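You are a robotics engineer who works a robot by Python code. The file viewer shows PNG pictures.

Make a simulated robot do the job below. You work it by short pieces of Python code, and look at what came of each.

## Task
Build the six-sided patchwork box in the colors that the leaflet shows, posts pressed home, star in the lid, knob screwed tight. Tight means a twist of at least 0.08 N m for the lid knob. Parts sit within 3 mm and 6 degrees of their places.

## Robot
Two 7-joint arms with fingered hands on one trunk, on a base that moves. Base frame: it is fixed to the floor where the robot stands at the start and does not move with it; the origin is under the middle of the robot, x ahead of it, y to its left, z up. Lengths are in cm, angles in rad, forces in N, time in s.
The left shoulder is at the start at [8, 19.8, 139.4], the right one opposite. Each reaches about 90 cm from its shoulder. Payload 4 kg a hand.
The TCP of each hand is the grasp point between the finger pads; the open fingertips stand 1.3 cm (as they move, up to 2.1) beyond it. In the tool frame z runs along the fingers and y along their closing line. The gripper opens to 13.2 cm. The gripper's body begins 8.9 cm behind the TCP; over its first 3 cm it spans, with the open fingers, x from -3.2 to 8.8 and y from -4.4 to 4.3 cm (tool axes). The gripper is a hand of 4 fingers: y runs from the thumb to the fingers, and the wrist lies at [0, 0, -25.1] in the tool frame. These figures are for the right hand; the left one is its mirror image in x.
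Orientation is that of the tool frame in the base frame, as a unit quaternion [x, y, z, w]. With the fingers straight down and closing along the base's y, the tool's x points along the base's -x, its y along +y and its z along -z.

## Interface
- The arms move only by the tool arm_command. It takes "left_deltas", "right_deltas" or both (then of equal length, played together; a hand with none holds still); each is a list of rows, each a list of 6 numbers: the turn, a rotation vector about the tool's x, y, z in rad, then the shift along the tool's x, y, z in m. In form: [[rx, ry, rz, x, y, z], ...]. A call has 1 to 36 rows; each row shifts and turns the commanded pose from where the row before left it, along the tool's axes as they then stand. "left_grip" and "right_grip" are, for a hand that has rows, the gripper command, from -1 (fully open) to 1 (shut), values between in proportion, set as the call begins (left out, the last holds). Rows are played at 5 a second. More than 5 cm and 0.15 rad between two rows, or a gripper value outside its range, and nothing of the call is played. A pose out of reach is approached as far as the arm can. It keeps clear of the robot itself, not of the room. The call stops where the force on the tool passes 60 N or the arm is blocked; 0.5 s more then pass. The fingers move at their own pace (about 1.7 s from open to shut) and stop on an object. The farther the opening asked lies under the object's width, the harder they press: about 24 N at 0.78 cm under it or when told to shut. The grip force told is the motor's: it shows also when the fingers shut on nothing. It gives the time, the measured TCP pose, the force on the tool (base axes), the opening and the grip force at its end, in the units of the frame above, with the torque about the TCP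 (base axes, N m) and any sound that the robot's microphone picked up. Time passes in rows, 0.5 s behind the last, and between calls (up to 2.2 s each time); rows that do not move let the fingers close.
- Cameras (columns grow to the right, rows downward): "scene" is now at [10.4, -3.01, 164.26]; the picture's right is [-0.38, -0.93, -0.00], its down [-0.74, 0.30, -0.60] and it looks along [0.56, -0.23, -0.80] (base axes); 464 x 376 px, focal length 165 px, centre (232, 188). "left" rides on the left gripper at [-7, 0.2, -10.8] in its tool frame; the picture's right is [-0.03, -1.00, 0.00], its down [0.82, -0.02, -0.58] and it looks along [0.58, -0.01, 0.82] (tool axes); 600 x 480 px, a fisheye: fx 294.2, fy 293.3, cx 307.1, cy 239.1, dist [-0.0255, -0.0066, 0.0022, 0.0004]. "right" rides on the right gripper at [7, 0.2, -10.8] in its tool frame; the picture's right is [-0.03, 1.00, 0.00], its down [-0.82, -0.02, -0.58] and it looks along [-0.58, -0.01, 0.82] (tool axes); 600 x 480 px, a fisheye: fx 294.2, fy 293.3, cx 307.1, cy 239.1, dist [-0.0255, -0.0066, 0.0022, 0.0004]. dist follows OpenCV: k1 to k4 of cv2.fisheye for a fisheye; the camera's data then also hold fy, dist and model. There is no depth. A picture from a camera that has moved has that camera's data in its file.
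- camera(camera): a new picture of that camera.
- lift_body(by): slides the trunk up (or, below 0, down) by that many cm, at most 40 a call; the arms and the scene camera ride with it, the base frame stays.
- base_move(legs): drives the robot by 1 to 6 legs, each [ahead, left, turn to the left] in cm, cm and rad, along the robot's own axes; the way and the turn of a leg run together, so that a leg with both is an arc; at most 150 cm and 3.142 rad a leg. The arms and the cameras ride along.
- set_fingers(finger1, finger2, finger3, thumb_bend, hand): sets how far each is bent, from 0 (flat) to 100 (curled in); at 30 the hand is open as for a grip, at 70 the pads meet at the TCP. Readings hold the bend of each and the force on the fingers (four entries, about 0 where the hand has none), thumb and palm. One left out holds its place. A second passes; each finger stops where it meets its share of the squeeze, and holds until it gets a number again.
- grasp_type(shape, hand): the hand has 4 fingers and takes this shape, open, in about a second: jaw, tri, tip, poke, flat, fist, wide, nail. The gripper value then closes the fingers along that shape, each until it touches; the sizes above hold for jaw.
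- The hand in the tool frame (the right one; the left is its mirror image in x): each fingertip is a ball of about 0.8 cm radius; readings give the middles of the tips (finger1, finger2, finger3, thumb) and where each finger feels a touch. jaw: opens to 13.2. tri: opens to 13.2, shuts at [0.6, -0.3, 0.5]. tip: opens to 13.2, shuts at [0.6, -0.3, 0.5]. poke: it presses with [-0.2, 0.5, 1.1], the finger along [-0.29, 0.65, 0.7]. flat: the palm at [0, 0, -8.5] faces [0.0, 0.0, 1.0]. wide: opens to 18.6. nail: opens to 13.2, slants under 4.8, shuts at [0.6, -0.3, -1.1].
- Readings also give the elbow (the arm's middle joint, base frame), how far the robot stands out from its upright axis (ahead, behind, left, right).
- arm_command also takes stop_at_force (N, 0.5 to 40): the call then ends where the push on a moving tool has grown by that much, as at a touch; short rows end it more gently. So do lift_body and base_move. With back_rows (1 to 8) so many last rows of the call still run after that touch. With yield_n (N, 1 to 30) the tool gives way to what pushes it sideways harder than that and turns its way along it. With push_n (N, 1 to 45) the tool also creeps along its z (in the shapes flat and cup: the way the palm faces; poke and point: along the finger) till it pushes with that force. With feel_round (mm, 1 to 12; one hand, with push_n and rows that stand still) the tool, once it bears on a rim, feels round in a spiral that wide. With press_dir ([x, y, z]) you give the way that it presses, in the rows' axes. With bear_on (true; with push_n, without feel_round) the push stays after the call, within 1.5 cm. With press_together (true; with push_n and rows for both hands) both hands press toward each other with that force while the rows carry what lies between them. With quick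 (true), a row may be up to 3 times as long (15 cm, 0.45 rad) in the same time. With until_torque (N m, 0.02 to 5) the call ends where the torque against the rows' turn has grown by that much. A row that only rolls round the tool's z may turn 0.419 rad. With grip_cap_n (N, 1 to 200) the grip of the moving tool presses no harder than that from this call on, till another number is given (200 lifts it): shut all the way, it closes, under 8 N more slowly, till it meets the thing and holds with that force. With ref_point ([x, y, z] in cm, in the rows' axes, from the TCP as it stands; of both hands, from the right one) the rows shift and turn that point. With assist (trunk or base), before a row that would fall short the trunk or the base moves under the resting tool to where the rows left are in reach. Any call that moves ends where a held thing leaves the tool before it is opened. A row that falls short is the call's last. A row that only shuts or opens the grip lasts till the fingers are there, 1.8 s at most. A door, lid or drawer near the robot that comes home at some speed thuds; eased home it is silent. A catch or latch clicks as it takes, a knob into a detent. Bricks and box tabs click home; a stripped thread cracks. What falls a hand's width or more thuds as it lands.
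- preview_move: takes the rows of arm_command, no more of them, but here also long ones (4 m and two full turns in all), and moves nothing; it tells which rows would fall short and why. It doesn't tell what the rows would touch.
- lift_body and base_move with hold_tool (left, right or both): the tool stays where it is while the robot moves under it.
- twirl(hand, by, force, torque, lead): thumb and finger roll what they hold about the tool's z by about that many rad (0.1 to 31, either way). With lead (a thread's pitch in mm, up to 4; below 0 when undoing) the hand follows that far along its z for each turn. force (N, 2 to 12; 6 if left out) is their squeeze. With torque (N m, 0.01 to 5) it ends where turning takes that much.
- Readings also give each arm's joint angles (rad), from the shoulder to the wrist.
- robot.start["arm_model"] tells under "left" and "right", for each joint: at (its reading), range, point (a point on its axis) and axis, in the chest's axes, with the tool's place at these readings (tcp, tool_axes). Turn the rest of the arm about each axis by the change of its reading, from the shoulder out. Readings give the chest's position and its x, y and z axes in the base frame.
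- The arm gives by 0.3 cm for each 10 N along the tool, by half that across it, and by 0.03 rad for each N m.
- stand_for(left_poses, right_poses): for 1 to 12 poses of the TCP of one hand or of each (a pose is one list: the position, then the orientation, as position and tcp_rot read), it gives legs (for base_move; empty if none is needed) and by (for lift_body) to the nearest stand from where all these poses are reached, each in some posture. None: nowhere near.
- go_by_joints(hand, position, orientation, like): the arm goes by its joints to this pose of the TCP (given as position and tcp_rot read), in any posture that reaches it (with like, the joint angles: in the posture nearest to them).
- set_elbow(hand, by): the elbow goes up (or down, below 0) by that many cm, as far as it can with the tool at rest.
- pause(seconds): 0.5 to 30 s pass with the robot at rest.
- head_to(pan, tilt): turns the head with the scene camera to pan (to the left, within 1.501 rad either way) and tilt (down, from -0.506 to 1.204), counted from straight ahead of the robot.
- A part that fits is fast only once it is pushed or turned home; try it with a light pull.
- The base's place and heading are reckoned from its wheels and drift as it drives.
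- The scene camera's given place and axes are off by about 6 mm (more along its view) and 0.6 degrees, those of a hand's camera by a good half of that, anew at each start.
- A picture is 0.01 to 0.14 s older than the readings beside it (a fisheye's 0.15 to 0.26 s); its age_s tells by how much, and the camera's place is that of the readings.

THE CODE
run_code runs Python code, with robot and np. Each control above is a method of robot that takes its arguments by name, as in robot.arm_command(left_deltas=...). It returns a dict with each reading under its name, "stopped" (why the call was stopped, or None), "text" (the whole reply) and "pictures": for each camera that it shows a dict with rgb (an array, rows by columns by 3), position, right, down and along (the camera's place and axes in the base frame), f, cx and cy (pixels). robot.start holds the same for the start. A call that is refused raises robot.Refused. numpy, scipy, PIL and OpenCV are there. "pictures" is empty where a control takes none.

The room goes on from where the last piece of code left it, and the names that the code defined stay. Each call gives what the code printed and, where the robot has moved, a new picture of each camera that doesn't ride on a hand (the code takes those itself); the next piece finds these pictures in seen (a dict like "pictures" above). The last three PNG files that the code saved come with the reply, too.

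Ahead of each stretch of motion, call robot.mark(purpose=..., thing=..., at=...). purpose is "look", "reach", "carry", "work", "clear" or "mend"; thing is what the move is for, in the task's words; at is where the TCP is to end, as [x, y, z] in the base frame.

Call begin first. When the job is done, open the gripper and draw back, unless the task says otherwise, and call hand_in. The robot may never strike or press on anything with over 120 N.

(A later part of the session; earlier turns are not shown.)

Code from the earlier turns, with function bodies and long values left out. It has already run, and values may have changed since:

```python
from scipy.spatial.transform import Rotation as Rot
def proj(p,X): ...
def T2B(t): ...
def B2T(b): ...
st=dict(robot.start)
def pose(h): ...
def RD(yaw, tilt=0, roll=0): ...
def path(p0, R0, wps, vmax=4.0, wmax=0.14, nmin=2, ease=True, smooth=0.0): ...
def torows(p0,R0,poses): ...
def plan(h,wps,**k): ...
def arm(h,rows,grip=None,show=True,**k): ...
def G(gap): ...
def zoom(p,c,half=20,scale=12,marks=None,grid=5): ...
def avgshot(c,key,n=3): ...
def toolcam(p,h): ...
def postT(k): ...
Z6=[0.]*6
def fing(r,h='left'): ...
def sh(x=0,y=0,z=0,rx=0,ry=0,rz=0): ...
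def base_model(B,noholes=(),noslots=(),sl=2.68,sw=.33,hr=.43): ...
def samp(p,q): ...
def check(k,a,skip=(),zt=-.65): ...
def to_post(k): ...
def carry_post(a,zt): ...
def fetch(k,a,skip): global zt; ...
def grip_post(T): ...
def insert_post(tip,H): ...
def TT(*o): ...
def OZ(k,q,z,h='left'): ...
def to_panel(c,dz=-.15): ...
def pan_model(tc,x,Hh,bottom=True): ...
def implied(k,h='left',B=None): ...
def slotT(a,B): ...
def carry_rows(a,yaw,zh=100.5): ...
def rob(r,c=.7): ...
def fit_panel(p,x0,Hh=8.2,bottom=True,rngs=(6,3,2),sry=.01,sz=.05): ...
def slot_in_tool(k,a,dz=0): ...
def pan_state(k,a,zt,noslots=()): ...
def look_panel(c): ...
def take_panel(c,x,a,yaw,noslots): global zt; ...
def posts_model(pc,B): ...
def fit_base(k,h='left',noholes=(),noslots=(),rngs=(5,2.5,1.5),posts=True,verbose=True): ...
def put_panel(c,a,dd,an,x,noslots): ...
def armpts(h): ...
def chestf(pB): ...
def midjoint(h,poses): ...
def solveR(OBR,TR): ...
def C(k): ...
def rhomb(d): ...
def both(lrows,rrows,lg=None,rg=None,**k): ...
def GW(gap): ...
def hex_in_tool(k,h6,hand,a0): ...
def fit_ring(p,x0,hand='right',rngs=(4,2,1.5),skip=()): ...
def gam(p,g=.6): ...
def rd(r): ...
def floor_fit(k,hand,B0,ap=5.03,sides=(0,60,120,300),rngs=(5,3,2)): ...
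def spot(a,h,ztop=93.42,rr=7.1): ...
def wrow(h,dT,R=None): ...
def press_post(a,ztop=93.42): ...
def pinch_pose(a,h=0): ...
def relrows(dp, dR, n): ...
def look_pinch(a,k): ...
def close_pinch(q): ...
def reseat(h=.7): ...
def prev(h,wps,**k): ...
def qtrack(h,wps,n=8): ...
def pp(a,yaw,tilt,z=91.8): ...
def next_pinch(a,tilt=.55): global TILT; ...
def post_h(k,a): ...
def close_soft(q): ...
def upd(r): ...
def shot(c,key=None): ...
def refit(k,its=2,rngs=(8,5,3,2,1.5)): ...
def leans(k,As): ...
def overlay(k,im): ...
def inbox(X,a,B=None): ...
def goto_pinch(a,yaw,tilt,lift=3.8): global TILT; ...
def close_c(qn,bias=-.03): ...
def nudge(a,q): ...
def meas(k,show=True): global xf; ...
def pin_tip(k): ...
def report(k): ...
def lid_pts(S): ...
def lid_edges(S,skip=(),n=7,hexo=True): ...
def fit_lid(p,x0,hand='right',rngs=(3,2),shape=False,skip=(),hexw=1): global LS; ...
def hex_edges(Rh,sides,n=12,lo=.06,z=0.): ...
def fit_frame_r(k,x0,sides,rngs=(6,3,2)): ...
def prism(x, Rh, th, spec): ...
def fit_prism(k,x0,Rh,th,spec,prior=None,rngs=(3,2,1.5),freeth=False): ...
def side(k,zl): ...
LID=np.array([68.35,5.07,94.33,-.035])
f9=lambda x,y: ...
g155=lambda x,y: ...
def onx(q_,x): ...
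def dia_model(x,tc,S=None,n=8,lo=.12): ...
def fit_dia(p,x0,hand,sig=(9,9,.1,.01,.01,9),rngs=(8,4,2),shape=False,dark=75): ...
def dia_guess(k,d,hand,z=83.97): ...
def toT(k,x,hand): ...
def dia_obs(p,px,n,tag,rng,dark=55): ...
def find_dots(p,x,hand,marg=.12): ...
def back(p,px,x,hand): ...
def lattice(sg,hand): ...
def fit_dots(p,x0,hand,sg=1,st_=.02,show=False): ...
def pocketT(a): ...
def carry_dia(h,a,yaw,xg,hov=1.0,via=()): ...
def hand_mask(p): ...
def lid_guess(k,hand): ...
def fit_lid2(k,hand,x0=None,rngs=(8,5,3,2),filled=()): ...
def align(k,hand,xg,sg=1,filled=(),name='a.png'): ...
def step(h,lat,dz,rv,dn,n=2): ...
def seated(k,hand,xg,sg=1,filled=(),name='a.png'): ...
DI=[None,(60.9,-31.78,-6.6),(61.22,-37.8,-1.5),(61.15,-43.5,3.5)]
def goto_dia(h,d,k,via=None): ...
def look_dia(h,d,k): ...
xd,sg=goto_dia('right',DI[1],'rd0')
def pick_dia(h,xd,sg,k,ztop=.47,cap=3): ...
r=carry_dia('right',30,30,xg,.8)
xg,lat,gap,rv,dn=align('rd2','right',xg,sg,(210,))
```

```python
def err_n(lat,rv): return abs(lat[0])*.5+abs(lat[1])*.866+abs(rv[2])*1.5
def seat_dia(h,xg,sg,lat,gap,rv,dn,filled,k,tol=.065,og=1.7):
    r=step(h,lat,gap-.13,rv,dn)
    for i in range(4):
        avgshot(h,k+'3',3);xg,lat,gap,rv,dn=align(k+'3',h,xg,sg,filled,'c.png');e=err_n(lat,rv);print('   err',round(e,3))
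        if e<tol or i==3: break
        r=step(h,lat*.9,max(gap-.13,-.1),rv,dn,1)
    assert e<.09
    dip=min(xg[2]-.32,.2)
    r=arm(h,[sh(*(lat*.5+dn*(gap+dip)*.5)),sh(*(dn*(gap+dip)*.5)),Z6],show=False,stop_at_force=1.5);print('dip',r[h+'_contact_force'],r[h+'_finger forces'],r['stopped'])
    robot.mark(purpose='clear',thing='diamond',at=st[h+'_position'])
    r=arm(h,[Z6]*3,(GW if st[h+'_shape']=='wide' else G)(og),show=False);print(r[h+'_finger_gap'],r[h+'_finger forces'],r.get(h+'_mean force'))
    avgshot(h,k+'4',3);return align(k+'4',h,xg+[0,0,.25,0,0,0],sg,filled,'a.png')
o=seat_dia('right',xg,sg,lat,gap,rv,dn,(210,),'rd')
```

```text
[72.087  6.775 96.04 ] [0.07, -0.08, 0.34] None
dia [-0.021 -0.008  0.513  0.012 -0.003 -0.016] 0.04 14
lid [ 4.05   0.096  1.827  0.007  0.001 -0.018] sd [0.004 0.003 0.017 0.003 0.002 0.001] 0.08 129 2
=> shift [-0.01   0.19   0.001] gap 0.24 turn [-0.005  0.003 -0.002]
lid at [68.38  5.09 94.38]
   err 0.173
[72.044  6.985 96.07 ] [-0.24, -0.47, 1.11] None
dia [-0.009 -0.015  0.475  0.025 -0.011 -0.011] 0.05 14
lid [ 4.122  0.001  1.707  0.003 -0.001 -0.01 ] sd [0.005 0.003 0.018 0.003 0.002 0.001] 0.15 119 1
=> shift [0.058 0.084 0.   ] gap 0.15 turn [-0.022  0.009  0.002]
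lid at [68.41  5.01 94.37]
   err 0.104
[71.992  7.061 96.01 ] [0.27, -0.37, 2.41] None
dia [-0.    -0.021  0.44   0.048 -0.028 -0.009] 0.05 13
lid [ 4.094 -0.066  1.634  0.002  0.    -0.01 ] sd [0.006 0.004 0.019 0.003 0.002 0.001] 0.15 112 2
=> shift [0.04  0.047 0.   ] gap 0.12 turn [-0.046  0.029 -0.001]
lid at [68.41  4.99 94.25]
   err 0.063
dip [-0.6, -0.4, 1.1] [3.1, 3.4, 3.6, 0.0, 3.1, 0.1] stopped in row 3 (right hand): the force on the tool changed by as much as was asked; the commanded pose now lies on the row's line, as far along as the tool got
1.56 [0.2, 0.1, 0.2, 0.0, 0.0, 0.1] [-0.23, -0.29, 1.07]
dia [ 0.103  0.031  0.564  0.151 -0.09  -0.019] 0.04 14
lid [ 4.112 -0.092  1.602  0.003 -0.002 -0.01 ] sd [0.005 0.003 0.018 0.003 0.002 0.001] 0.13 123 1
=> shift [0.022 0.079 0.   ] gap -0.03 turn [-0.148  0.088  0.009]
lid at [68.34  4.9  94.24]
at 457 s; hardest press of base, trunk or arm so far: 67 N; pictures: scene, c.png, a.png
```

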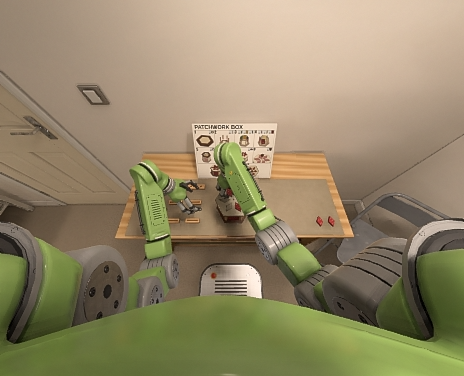

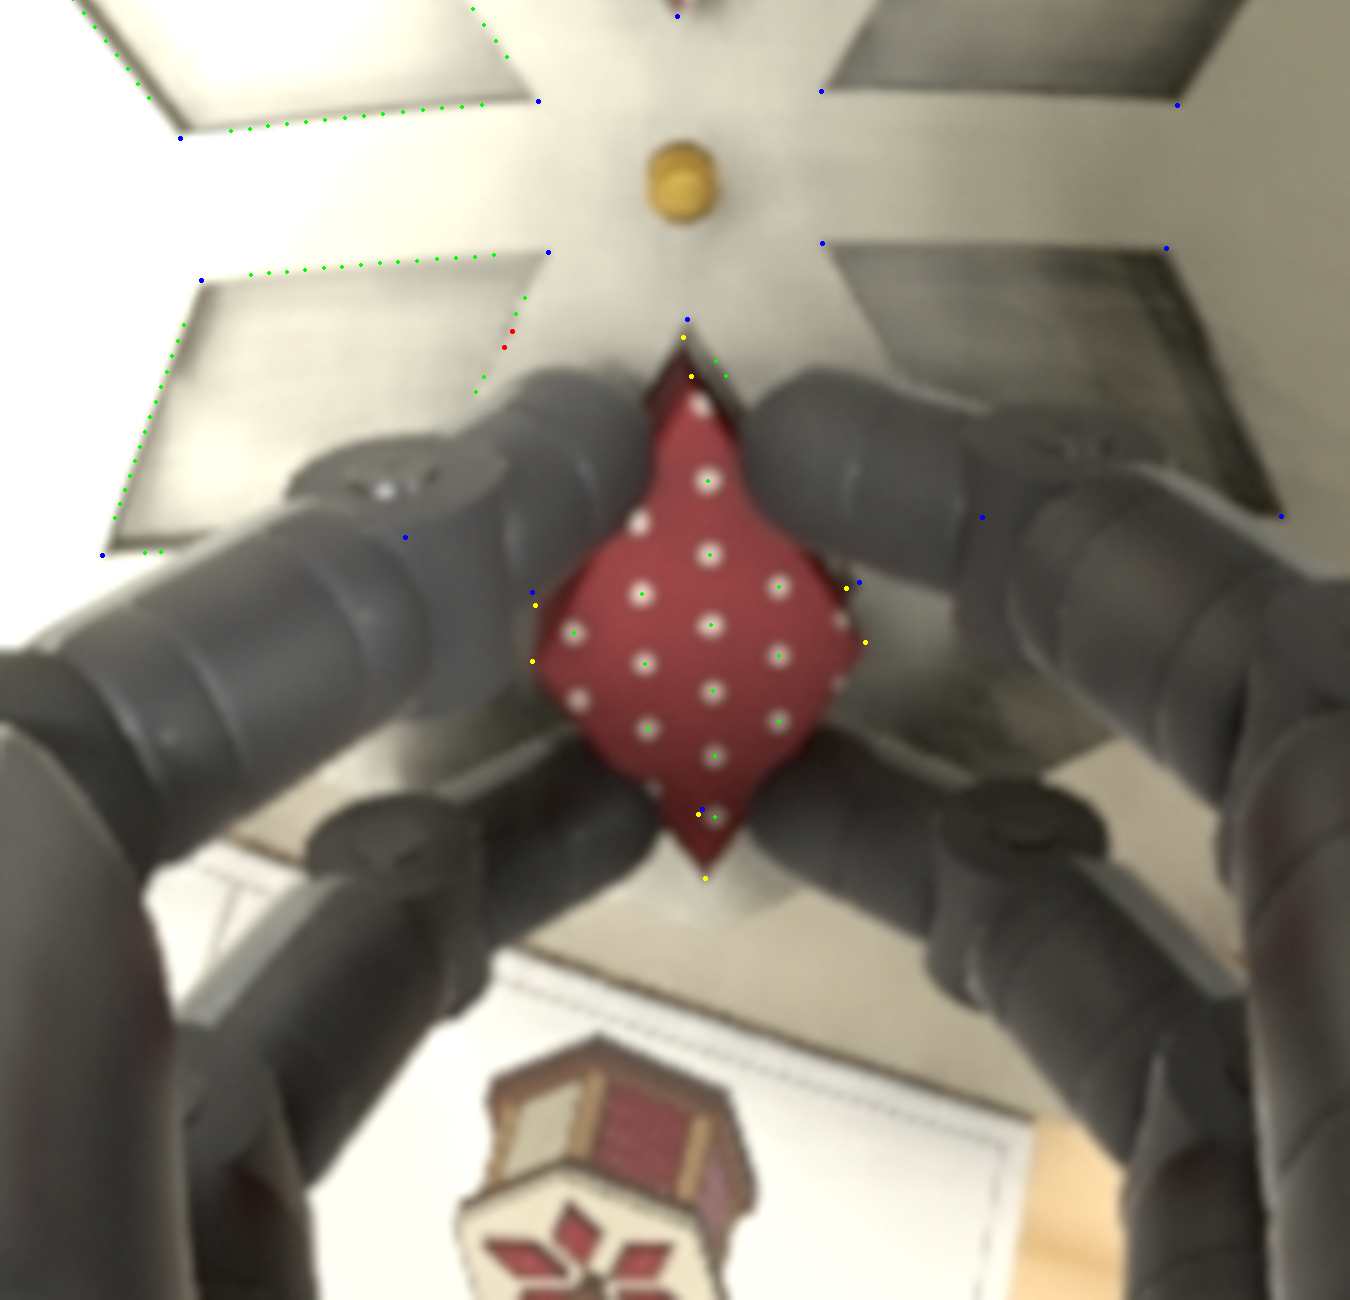

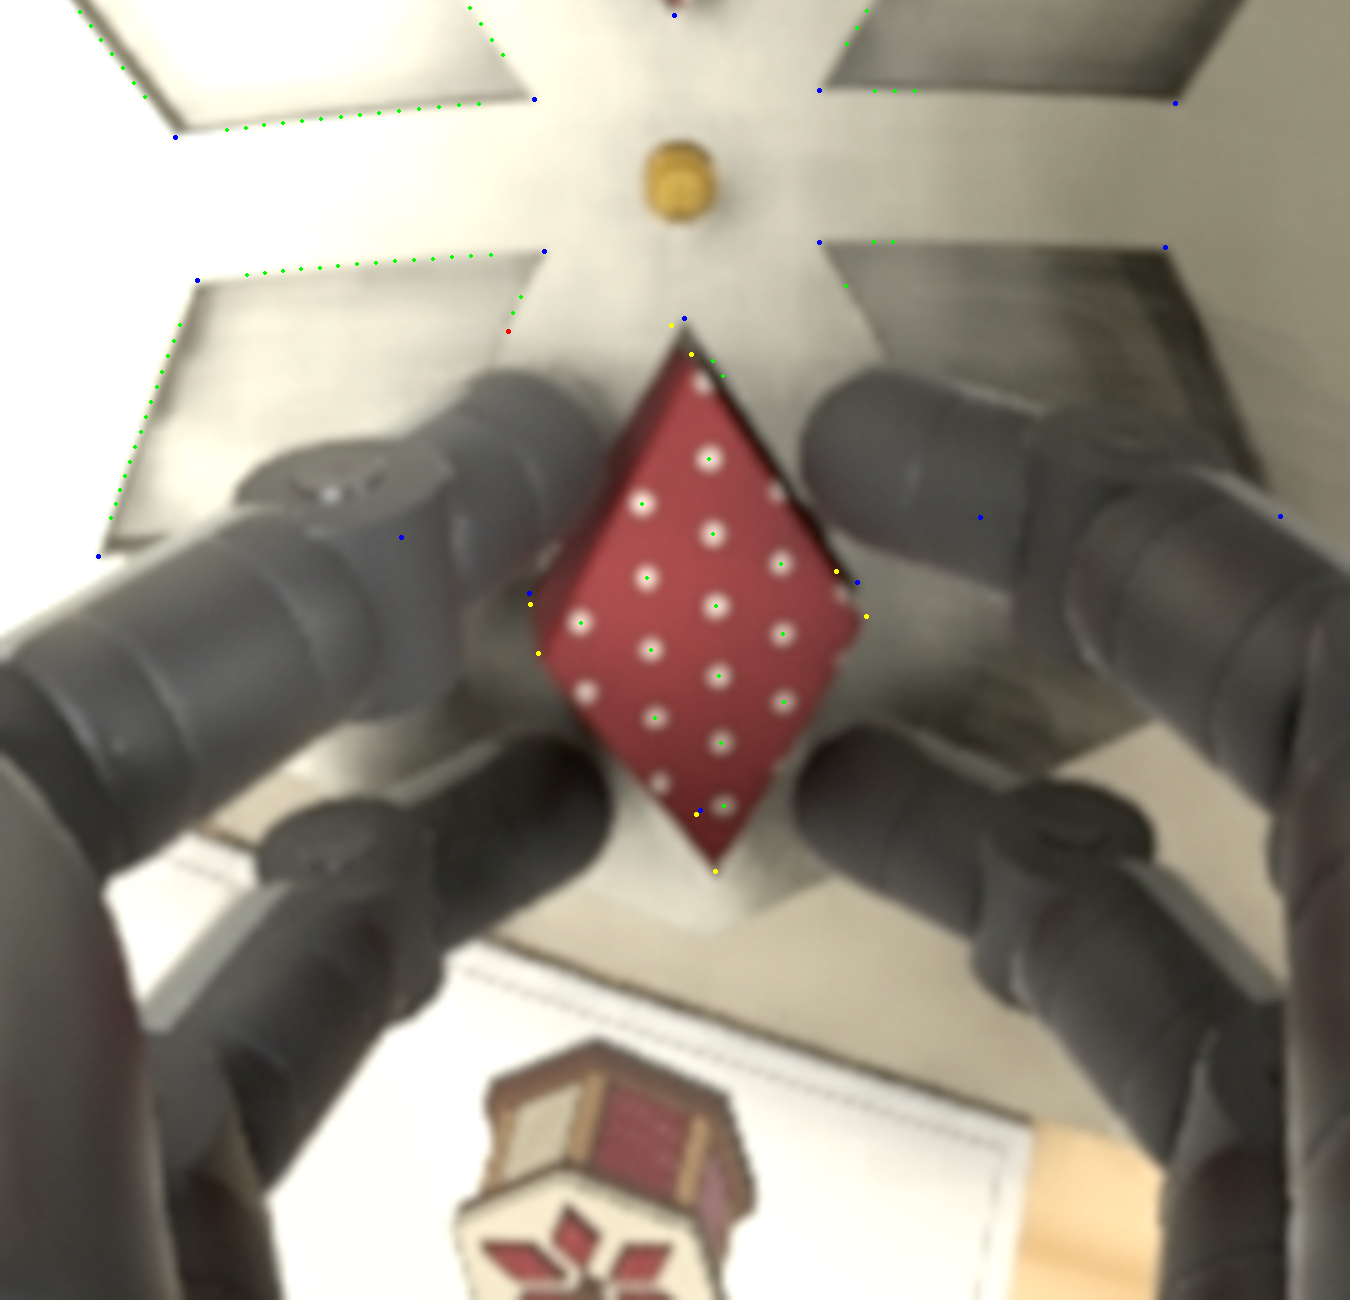

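```python
print(st['right_bend'],st['right_fingertips'])
robot.mark(purpose='mend',thing='diamond',at=st['right_position'])
r=upd(robot.set_fingers(hand='right',finger3=69.4));fing(r,'right');print(r['right_contact_force'])
avgshot('right','rd5',3);o=align('rd5','right',o[0]*[1,1,1,.5,.5,1]+[0,0,.1,0,0,0],1,(210,))
```

```text
[65.0, 65.0, 65.0, 65.0] [[1.76, 1.58, 0.49], [-1.76, 1.63, 0.48], [-1.77, -1.7, 0.51], [1.87, -1.59, 0.56]]
{'finger_gap': 1.7, 'finger_force': 0.4, 'bend': [65.0, 65.0, 66.0, 65.0], 'finger forces': [0.3, 0.3, 0.1, 0.0, 0.0, 0.0], 'fingertips': [[1.76, 1.58, 0.49], [-1.76, 1.63, 0.48], [-1.78, -1.36, 0.49], [1.87, -1.59, 0.56]]}
[0.3, 0.3, 1.0]
dia [ 0.1    0.032  0.566  0.154 -0.091 -0.019] 0.04 14
lid [ 4.113 -0.091  1.596  0.003 -0.003 -0.01 ] sd [0.005 0.003 0.019 0.003 0.003 0.001] 0.15 118 1
=> shift [0.027 0.084 0.   ] gap -0.05 turn [-0.15   0.089  0.008]
lid at [68.33  4.91 94.25]
at 458 s; hardest press of base, trunk or arm so far: 67 N; pictures: scene, a.png
```

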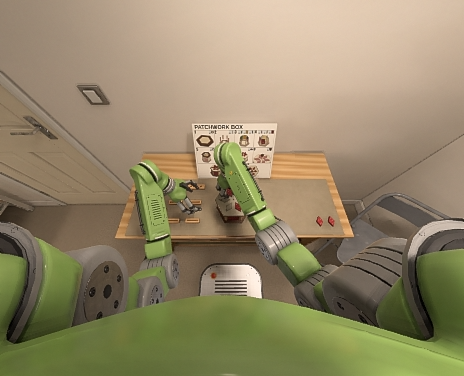

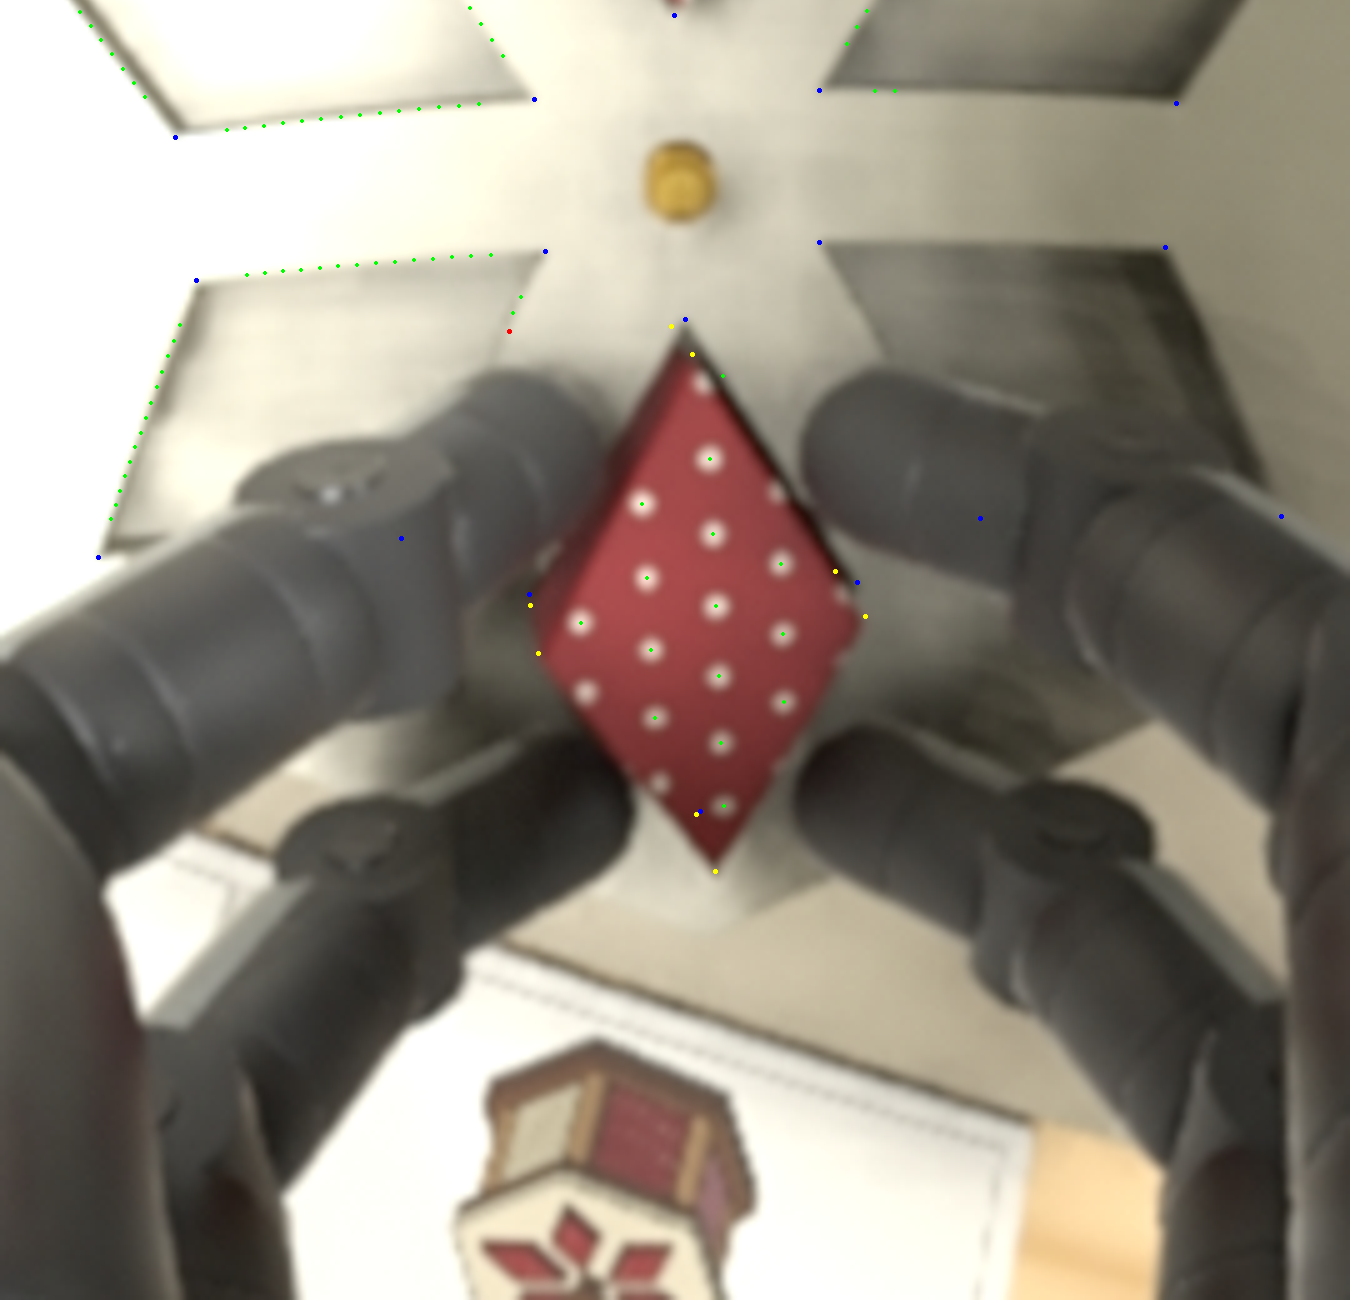

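```python
for i in range(2):
    r=upd(robot.set_fingers(hand='right',finger3=69.8));fing(r,'right');print(r['right_contact_force'])
    avgshot('right','rd5',3);o=align('rd5','right',o[0]*[1,1,1,.5,.5,1]+[0,0,.1,0,0,0],1,(210,))
    if np.linalg.norm(o[3][:2])<.12 or r['right_fingertips'][2][1]>-1.1: break
```

```text
{'finger_gap': 1.7, 'finger_force': 0.1, 'bend': [65.0, 65.0, 68.0, 65.0], 'finger forces': [0.2, 0.1, 0.3, 0.0, 0.0, 0.0], 'fingertips': [[1.76, 1.58, 0.49], [-1.76, 1.63, 0.48], [-1.87, -1.15, 0.5], [1.87, -1.59, 0.56]], 'touch': [None, None, [-1.63, -0.71, 0.9], None]}
[-0.5, -0.9, 0.6]
dia [ 0.162  0.048  0.716  0.058 -0.029 -0.031] 0.03 14
lid [ 4.113 -0.089  1.604  0.005 -0.002 -0.01 ] sd [0.005 0.003 0.017 0.002 0.002 0.001] 0.12 123 1
=> shift [-0.102 -0.034 -0.   ] gap -0.2 turn [-0.053  0.028  0.021]
lid at [68.33  4.91 94.24]
at 459 s; hardest press of base, trunk or arm so far: 67 N; pictures: scene, a.png
```

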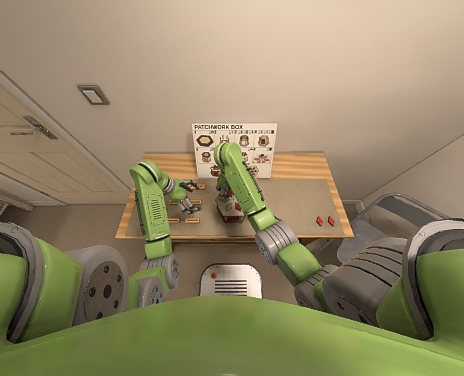

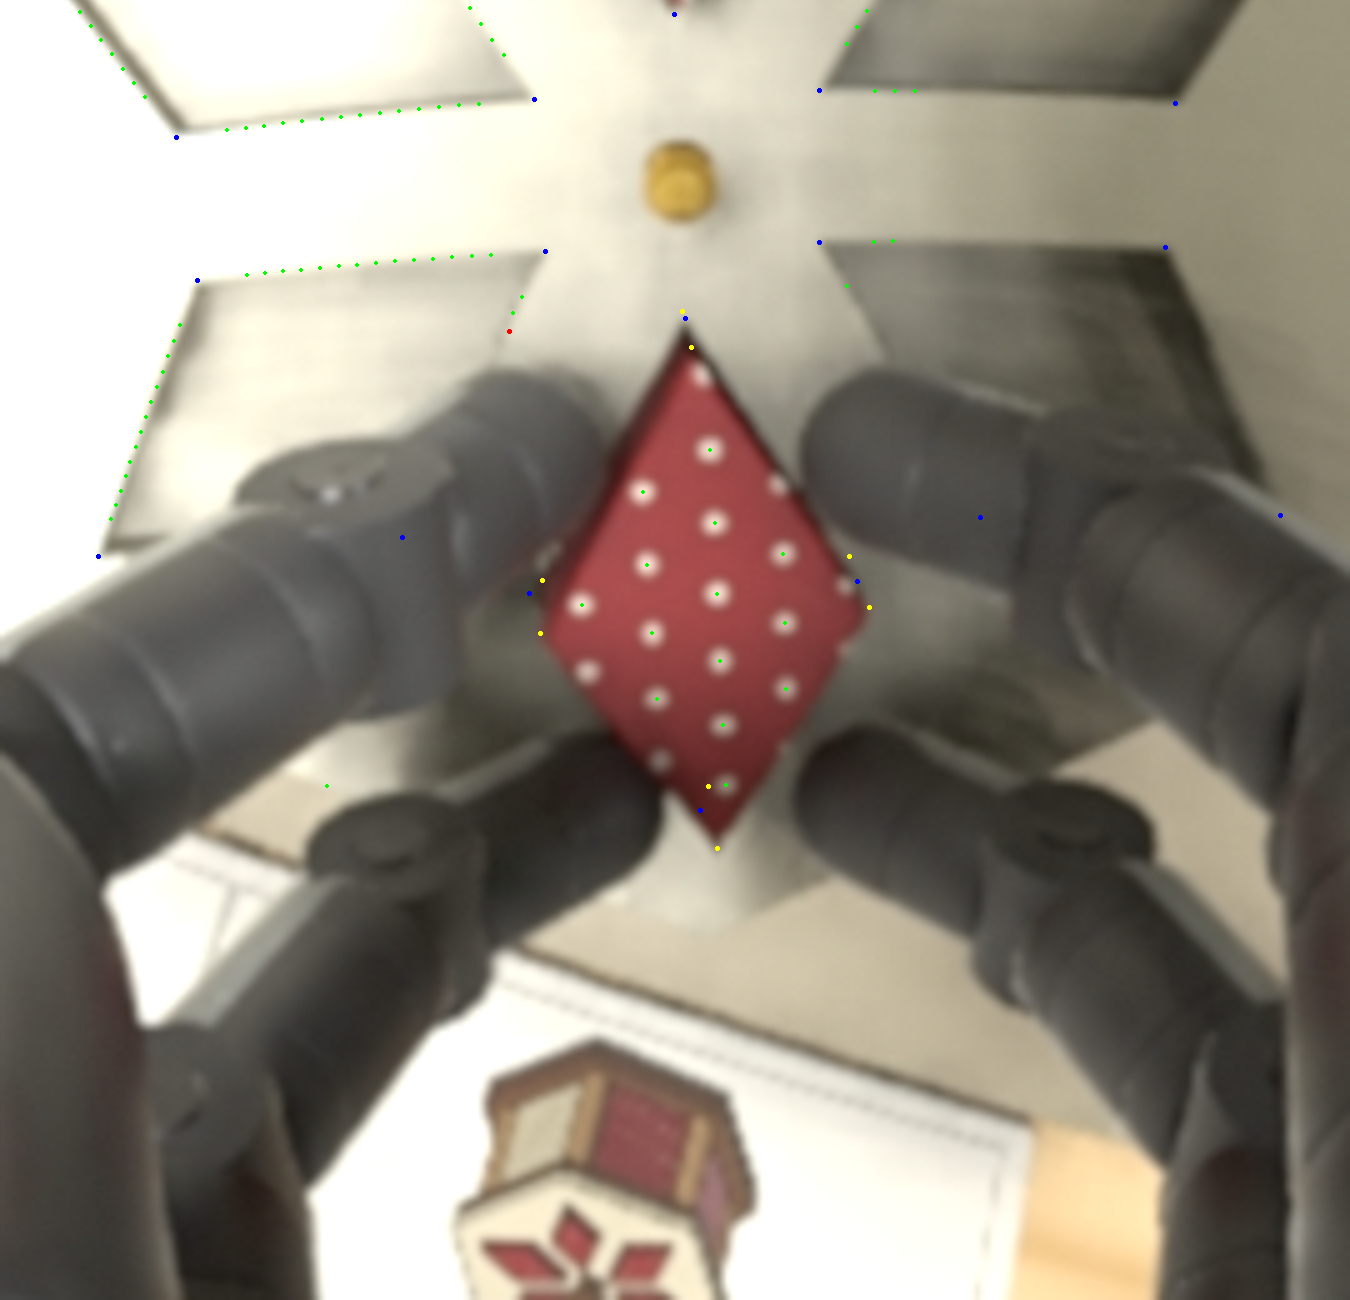

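```python
def goto_dia(h,d,k,via=None):
    p0,R0=pose(h);p0=B2T(p0);Rd=RD(np.radians(d[2]));g=np.array([d[0],d[1],86.2]);n=(g-p0)[:2]/np.linalg.norm((g-p0)[:2])
    Rm=lambda f:R0@Rot.from_rotvec(Rot.from_matrix(R0.T@Rd).as_rotvec()*f).as_matrix()
    mid=np.r_[LID[:2]+(g[:2]-LID[:2])/np.linalg.norm(g[:2]-LID[:2])*14+[1.5,0],98]
    w=[(np.r_[p0[:2]+n*2,98.4],Rm(.05)),(mid,Rm(.45)),(g+[*(-n*1.),2.5],Rd),(g,Rd)]
    mj=midjoint(h,[(T2B(a_),b_) for a_,b_ in w]);print('q2 min',mj[:,3].min().round(2),'err',mj[:,-1].max().round(2));assert mj[:,3].min()>-.66
    robot.mark(purpose='reach',thing='diamond',at=T2B([d[0],d[1],84.5]).tolist())
    p1=T2B(p0+[0,0,1.3]);rows=[sh(z=-.5),sh(z=-.8)]+torows(p1,R0,path(p1,R0,[(T2B(a_),b_) for a_,b_ in w],smooth=.5,vmax=3.9))+[Z6]*3
    t=robot.preview_move(**{h+'_deltas':rows})['text'];assert t.startswith('every row'),t
    r=arm(h,rows,(GW if st[h+'_shape']=='wide' else G)(2.4),show=False,grip_cap_n=8);print(B2T(r[h+'_position']),r['stopped'],r[h+'_finger_gap'])
    return look_dia(h,d,k)
xd,sg=goto_dia('right',DI[2],'rd0')
zoom(gam(avgshot('left','ld4',3),1.1),(275,290),85,10,grid=0).crop((0,350,1700,1250)).save('b.png')
```

```text
q2 min -0.51 err 0.0
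[ 61.288 -37.916  85.83 ] None 3.3
edges [ 0.322  0.252  1.655  0.001 -0.007  0.004] 0.17 26
1 [0.289 0.252 1.759 0.002 0.    0.004] 0.04 14
-1 [ 0.096  0.474  1.783  0.003 -0.002  0.004] 0.05 12
sg 1 [ 60.98 -37.61  84.1   -1.66]
at 464 s; hardest press of base, trunk or arm so far: 67 N; pictures: scene, a.png, b.png
```

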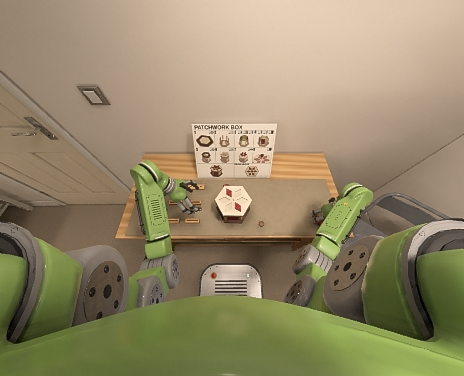

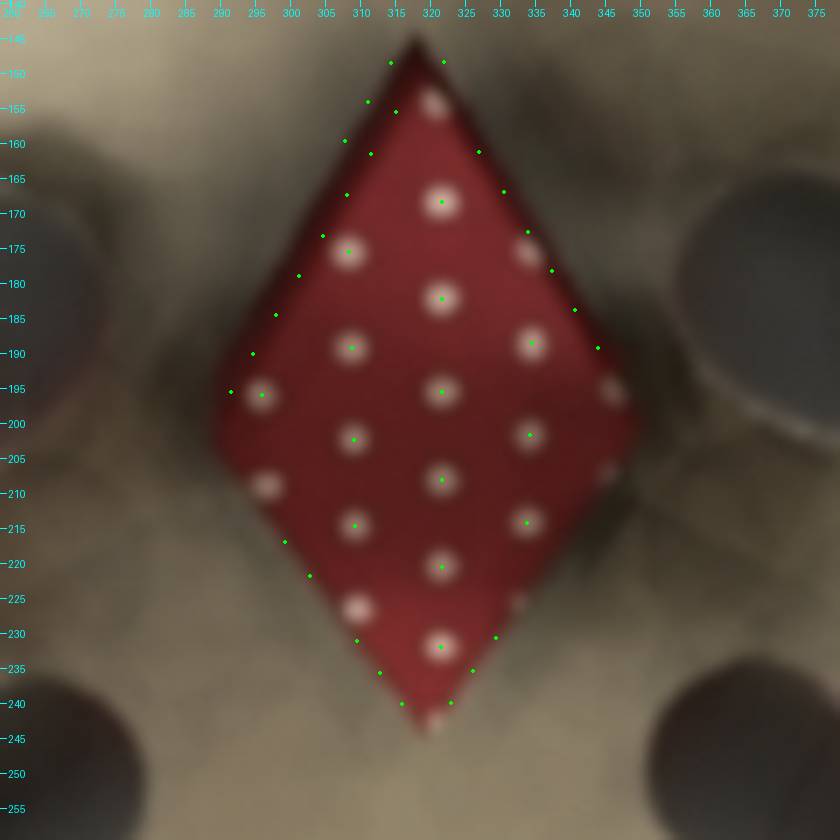

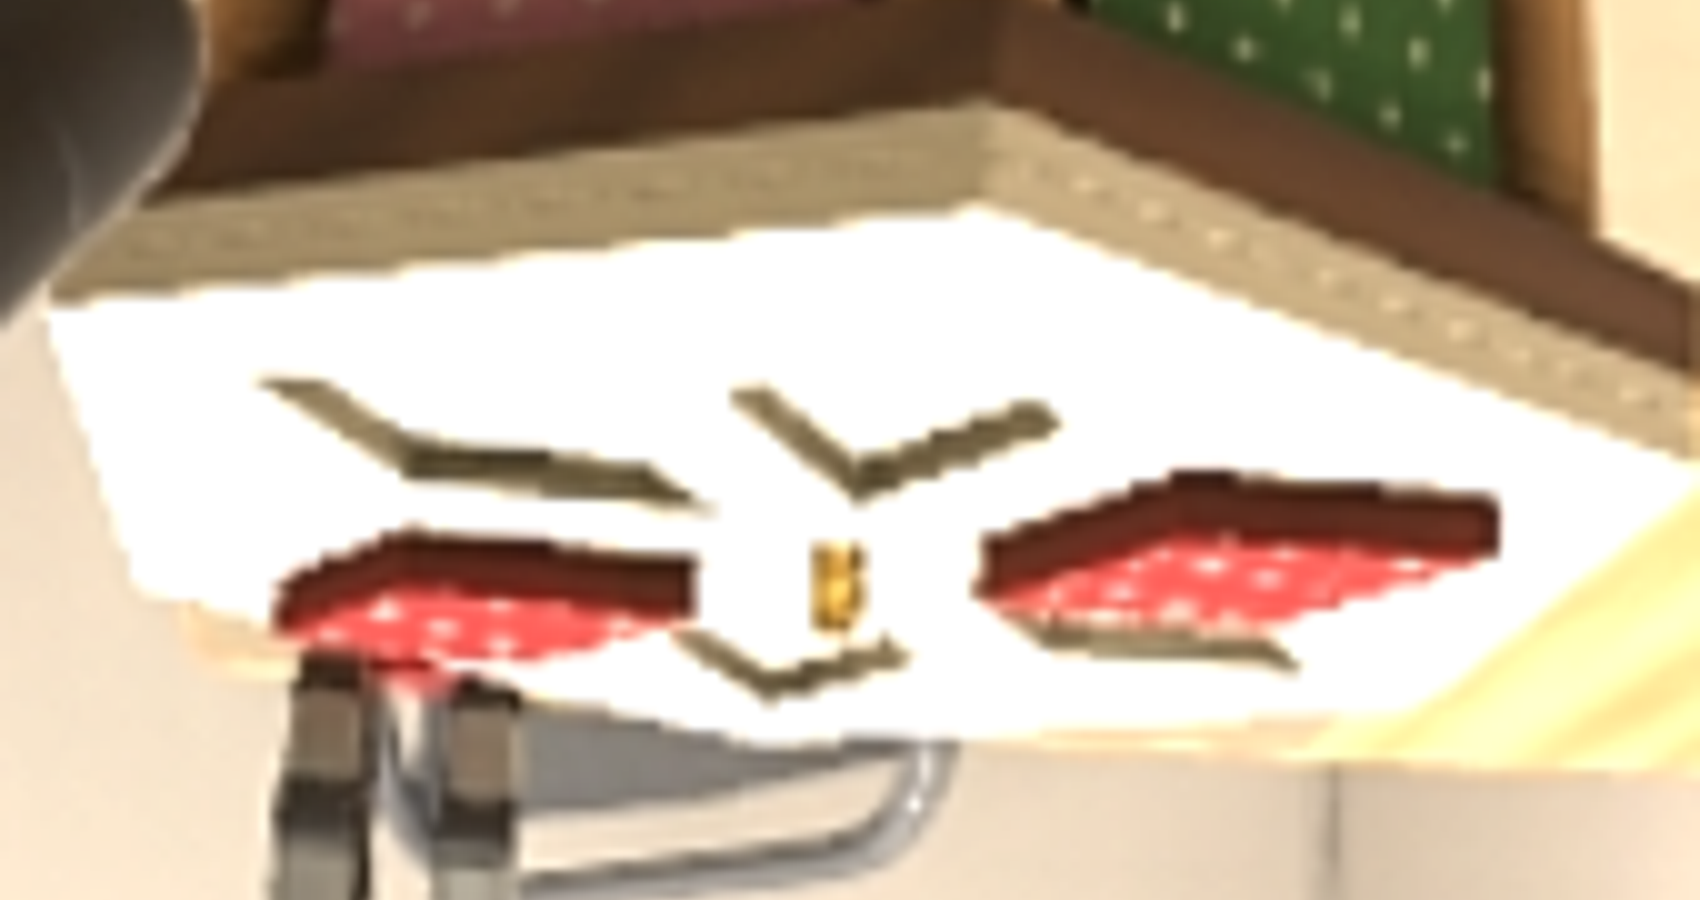

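```python
xg=pick_dia('right',xd,sg,'rd1',.5,3)
assert xg[2]<.66
LID[:3]=[68.33,4.92,94.33]
r=carry_dia('right',330,-30,xg,.85)
avgshot('right','rd2',3);xg,lat,gap,rv,dn=align('rd2','right',xg,sg,(210,30))
```

```text
{'finger_gap': 0.73, 'finger_force': 2.4, 'bend': [68.0, 68.0, 68.0, 68.0], 'finger forces': [2.3, 2.5, 2.7, 0.0, 2.3, 0.1], 'fingertips': [[1.78, 1.19, 0.5], [-1.73, 1.19, 0.52], [-1.84, -1.16, 0.53], [1.93, -1.04, 0.45]], 'touch': [[1.53, 0.62, 0.53], [-1.5, 0.68, 0.54], [-1.51, -0.66, 0.53], [1.49, -0.73, 0.47]]}
held [-0.036  0.021  0.561  0.01   0.     0.004] 0.05 14 [-0.13, -0.06, 0.32]
q2 min -0.48 err 0.0
[71.803  2.864 96.85 ] [2.4, 3.0, 2.8, 0.0, 2.7, 0.1] None
dia [-0.04   0.016  0.537  0.018  0.008  0.003] 0.05 14
lid [ 4.1   -0.084  2.534 -0.    -0.002 -0.002] sd [0.003 0.003 0.005 0.001 0.002 0.   ] 0.09 133 4
=> shift [ 0.047 -0.074  0.   ] gap 0.91 turn [-0.019 -0.01  -0.004]
lid at [68.32  4.82 94.39]
at 471 s; hardest press of base, trunk or arm so far: 67 N; pictures: scene, b.png, a.png
```

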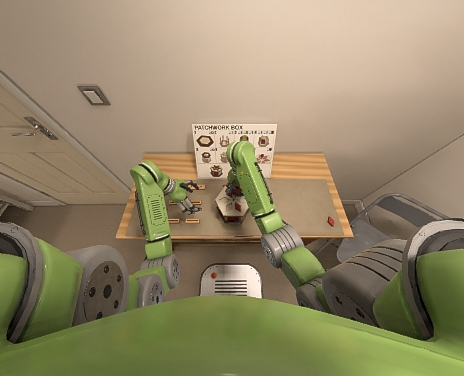

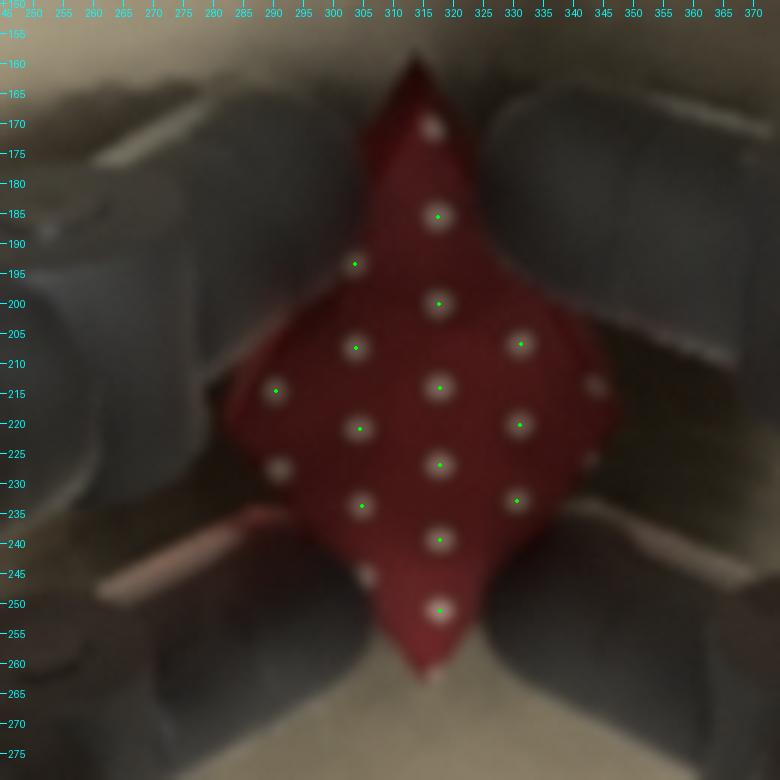

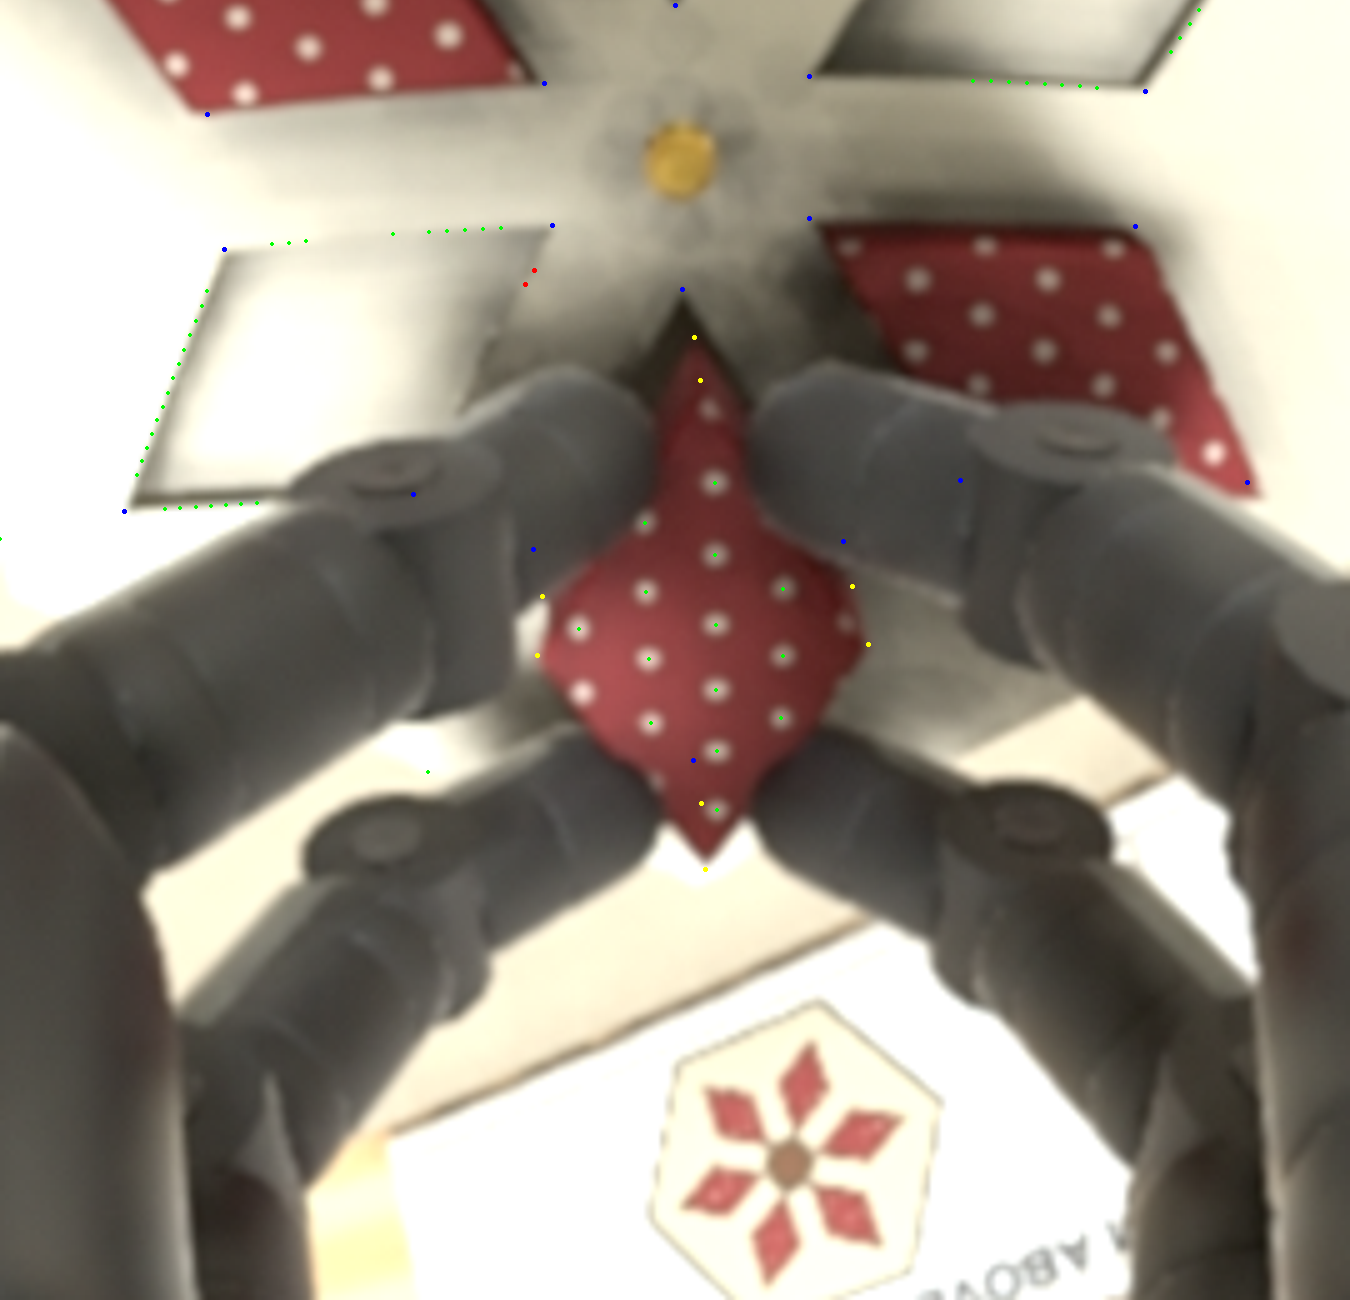

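```python
def seat_dia(h,xg,sg,lat,gap,rv,dn,filled,k,g0=.22,tol=.05,og=1.4,dip=.13):
    r=step(h,lat,gap-g0-.13,rv,dn)
    for i in range(4):
        avgshot(h,k+'3',3);xg,lat,gap,rv,dn=align(k+'3',h,xg,sg,filled,'c.png');e=err_n(lat,rv);fz=(r.get(h+'_mean force') or [0,0,2])[2];print('   err',round(e,3),'fz',fz)
        if e<tol or i==3 or (i==2 and e<tol*1.4): break
        r=step(h,lat*.9,-.12 if fz>.7 else max(gap-g0-.13,-.1)*.7,rv,dn,1)
    assert e<.09
    dz=max(gap-g0,0)+dip
    r=arm(h,[sh(*(lat*.5+dn*dz*.5)),sh(*(dn*dz*.5)),Z6,Z6],show=False,stop_at_force=1.5);print('dip',r[h+'_contact_force'],r.get(h+'_mean force'),r[h+'_finger forces'],r['stopped'])
    robot.mark(purpose='clear',thing='diamond',at=st[h+'_position'])
    r=arm(h,[Z6]*3,(GW if st[h+'_shape']=='wide' else G)(og),show=False,grip_cap_n=6);print(r[h+'_finger_gap'],r[h+'_finger forces'],r.get(h+'_mean force'),r[h+'_fingertips'])
    avgshot(h,k+'4',3);return align(k+'4',h,xg+[0,0,.25,0,0,0],sg,filled,'a.png')
o=seat_dia('right',xg,sg,lat,gap,rv,dn,(210,30),'rd')
```

```text
[71.821  2.687 96.23 ] [0.22, 0.0, -0.06] None
dia [-0.03   0.022  0.52   0.021  0.002  0.001] 0.04 13
lid [ 4.175  0.068  1.932 -0.    -0.003 -0.001] sd [0.003 0.003 0.005 0.001 0.002 0.   ] 0.1 125 1
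=> shift [0.119 0.074 0.   ] gap 0.32 turn [-0.022 -0.005 -0.003]
lid at [68.42  4.91 94.45]
   err 0.128 fz -0.06
[71.682  2.922 96.34 ] [0.23, 0.08, 0.03] None
dia [-0.03   0.03   0.513  0.013  0.001  0.001] 0.03 13
lid [ 4.008  0.118  1.989 -0.002 -0.002  0.007] sd [0.003 0.003 0.005 0.001 0.002 0.   ] 0.09 118 0
=> shift [-0.047  0.073 -0.   ] gap 0.39 turn [-0.014 -0.003  0.006]
lid at [68.41  4.78 94.3 ]
   err 0.095 fz 0.03
[71.856  2.918 96.38 ] [-0.16, -0.29, -0.04] None
dia [-0.029  0.021  0.496  0.009 -0.003  0.006] 0.03 13
lid [ 4.067 -0.007  2.03  -0.002 -0.004 -0.002] sd [0.003 0.003 0.005 0.001 0.002 0.   ] 0.08 122 0
=> shift [ 0.016 -0.013  0.   ] gap 0.44 turn [-0.01  -0.001 -0.008]
lid at [68.43  5.01 94.39]
   err 0.03 fz -0.04
dip [0.4, 0.2, -0.2] [0.08, -0.22, -0.16] [2.4, 3.1, 2.7, 0.1, 2.7, 0.0] None
1.38 [0.2, 0.0, 0.0, 0.1, 0.0, 0.0] [-0.07, -0.35, 0.07] [[1.79, 1.47, 0.49], [-1.83, 1.36, 0.48], [-1.85, -1.4, 0.53], [1.94, -1.35, 0.46]]
dia [-0.064  0.005  0.993 -0.002  0.005 -0.002] 0.05 14
lid [ 4.062 -0.002  1.723 -0.003 -0.002 -0.002] sd [0.002 0.003 0.005 0.001 0.001 0.   ] 0.09 116 1
=> shift [0.035 0.001 0.   ] gap -0.36 turn [-0.001 -0.007 -0.   ]
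lid at [68.35  4.93 94.29]
at 478 s; hardest press of base, trunk or arm so far: 67 N; pictures: scene, c.png, a.png
```

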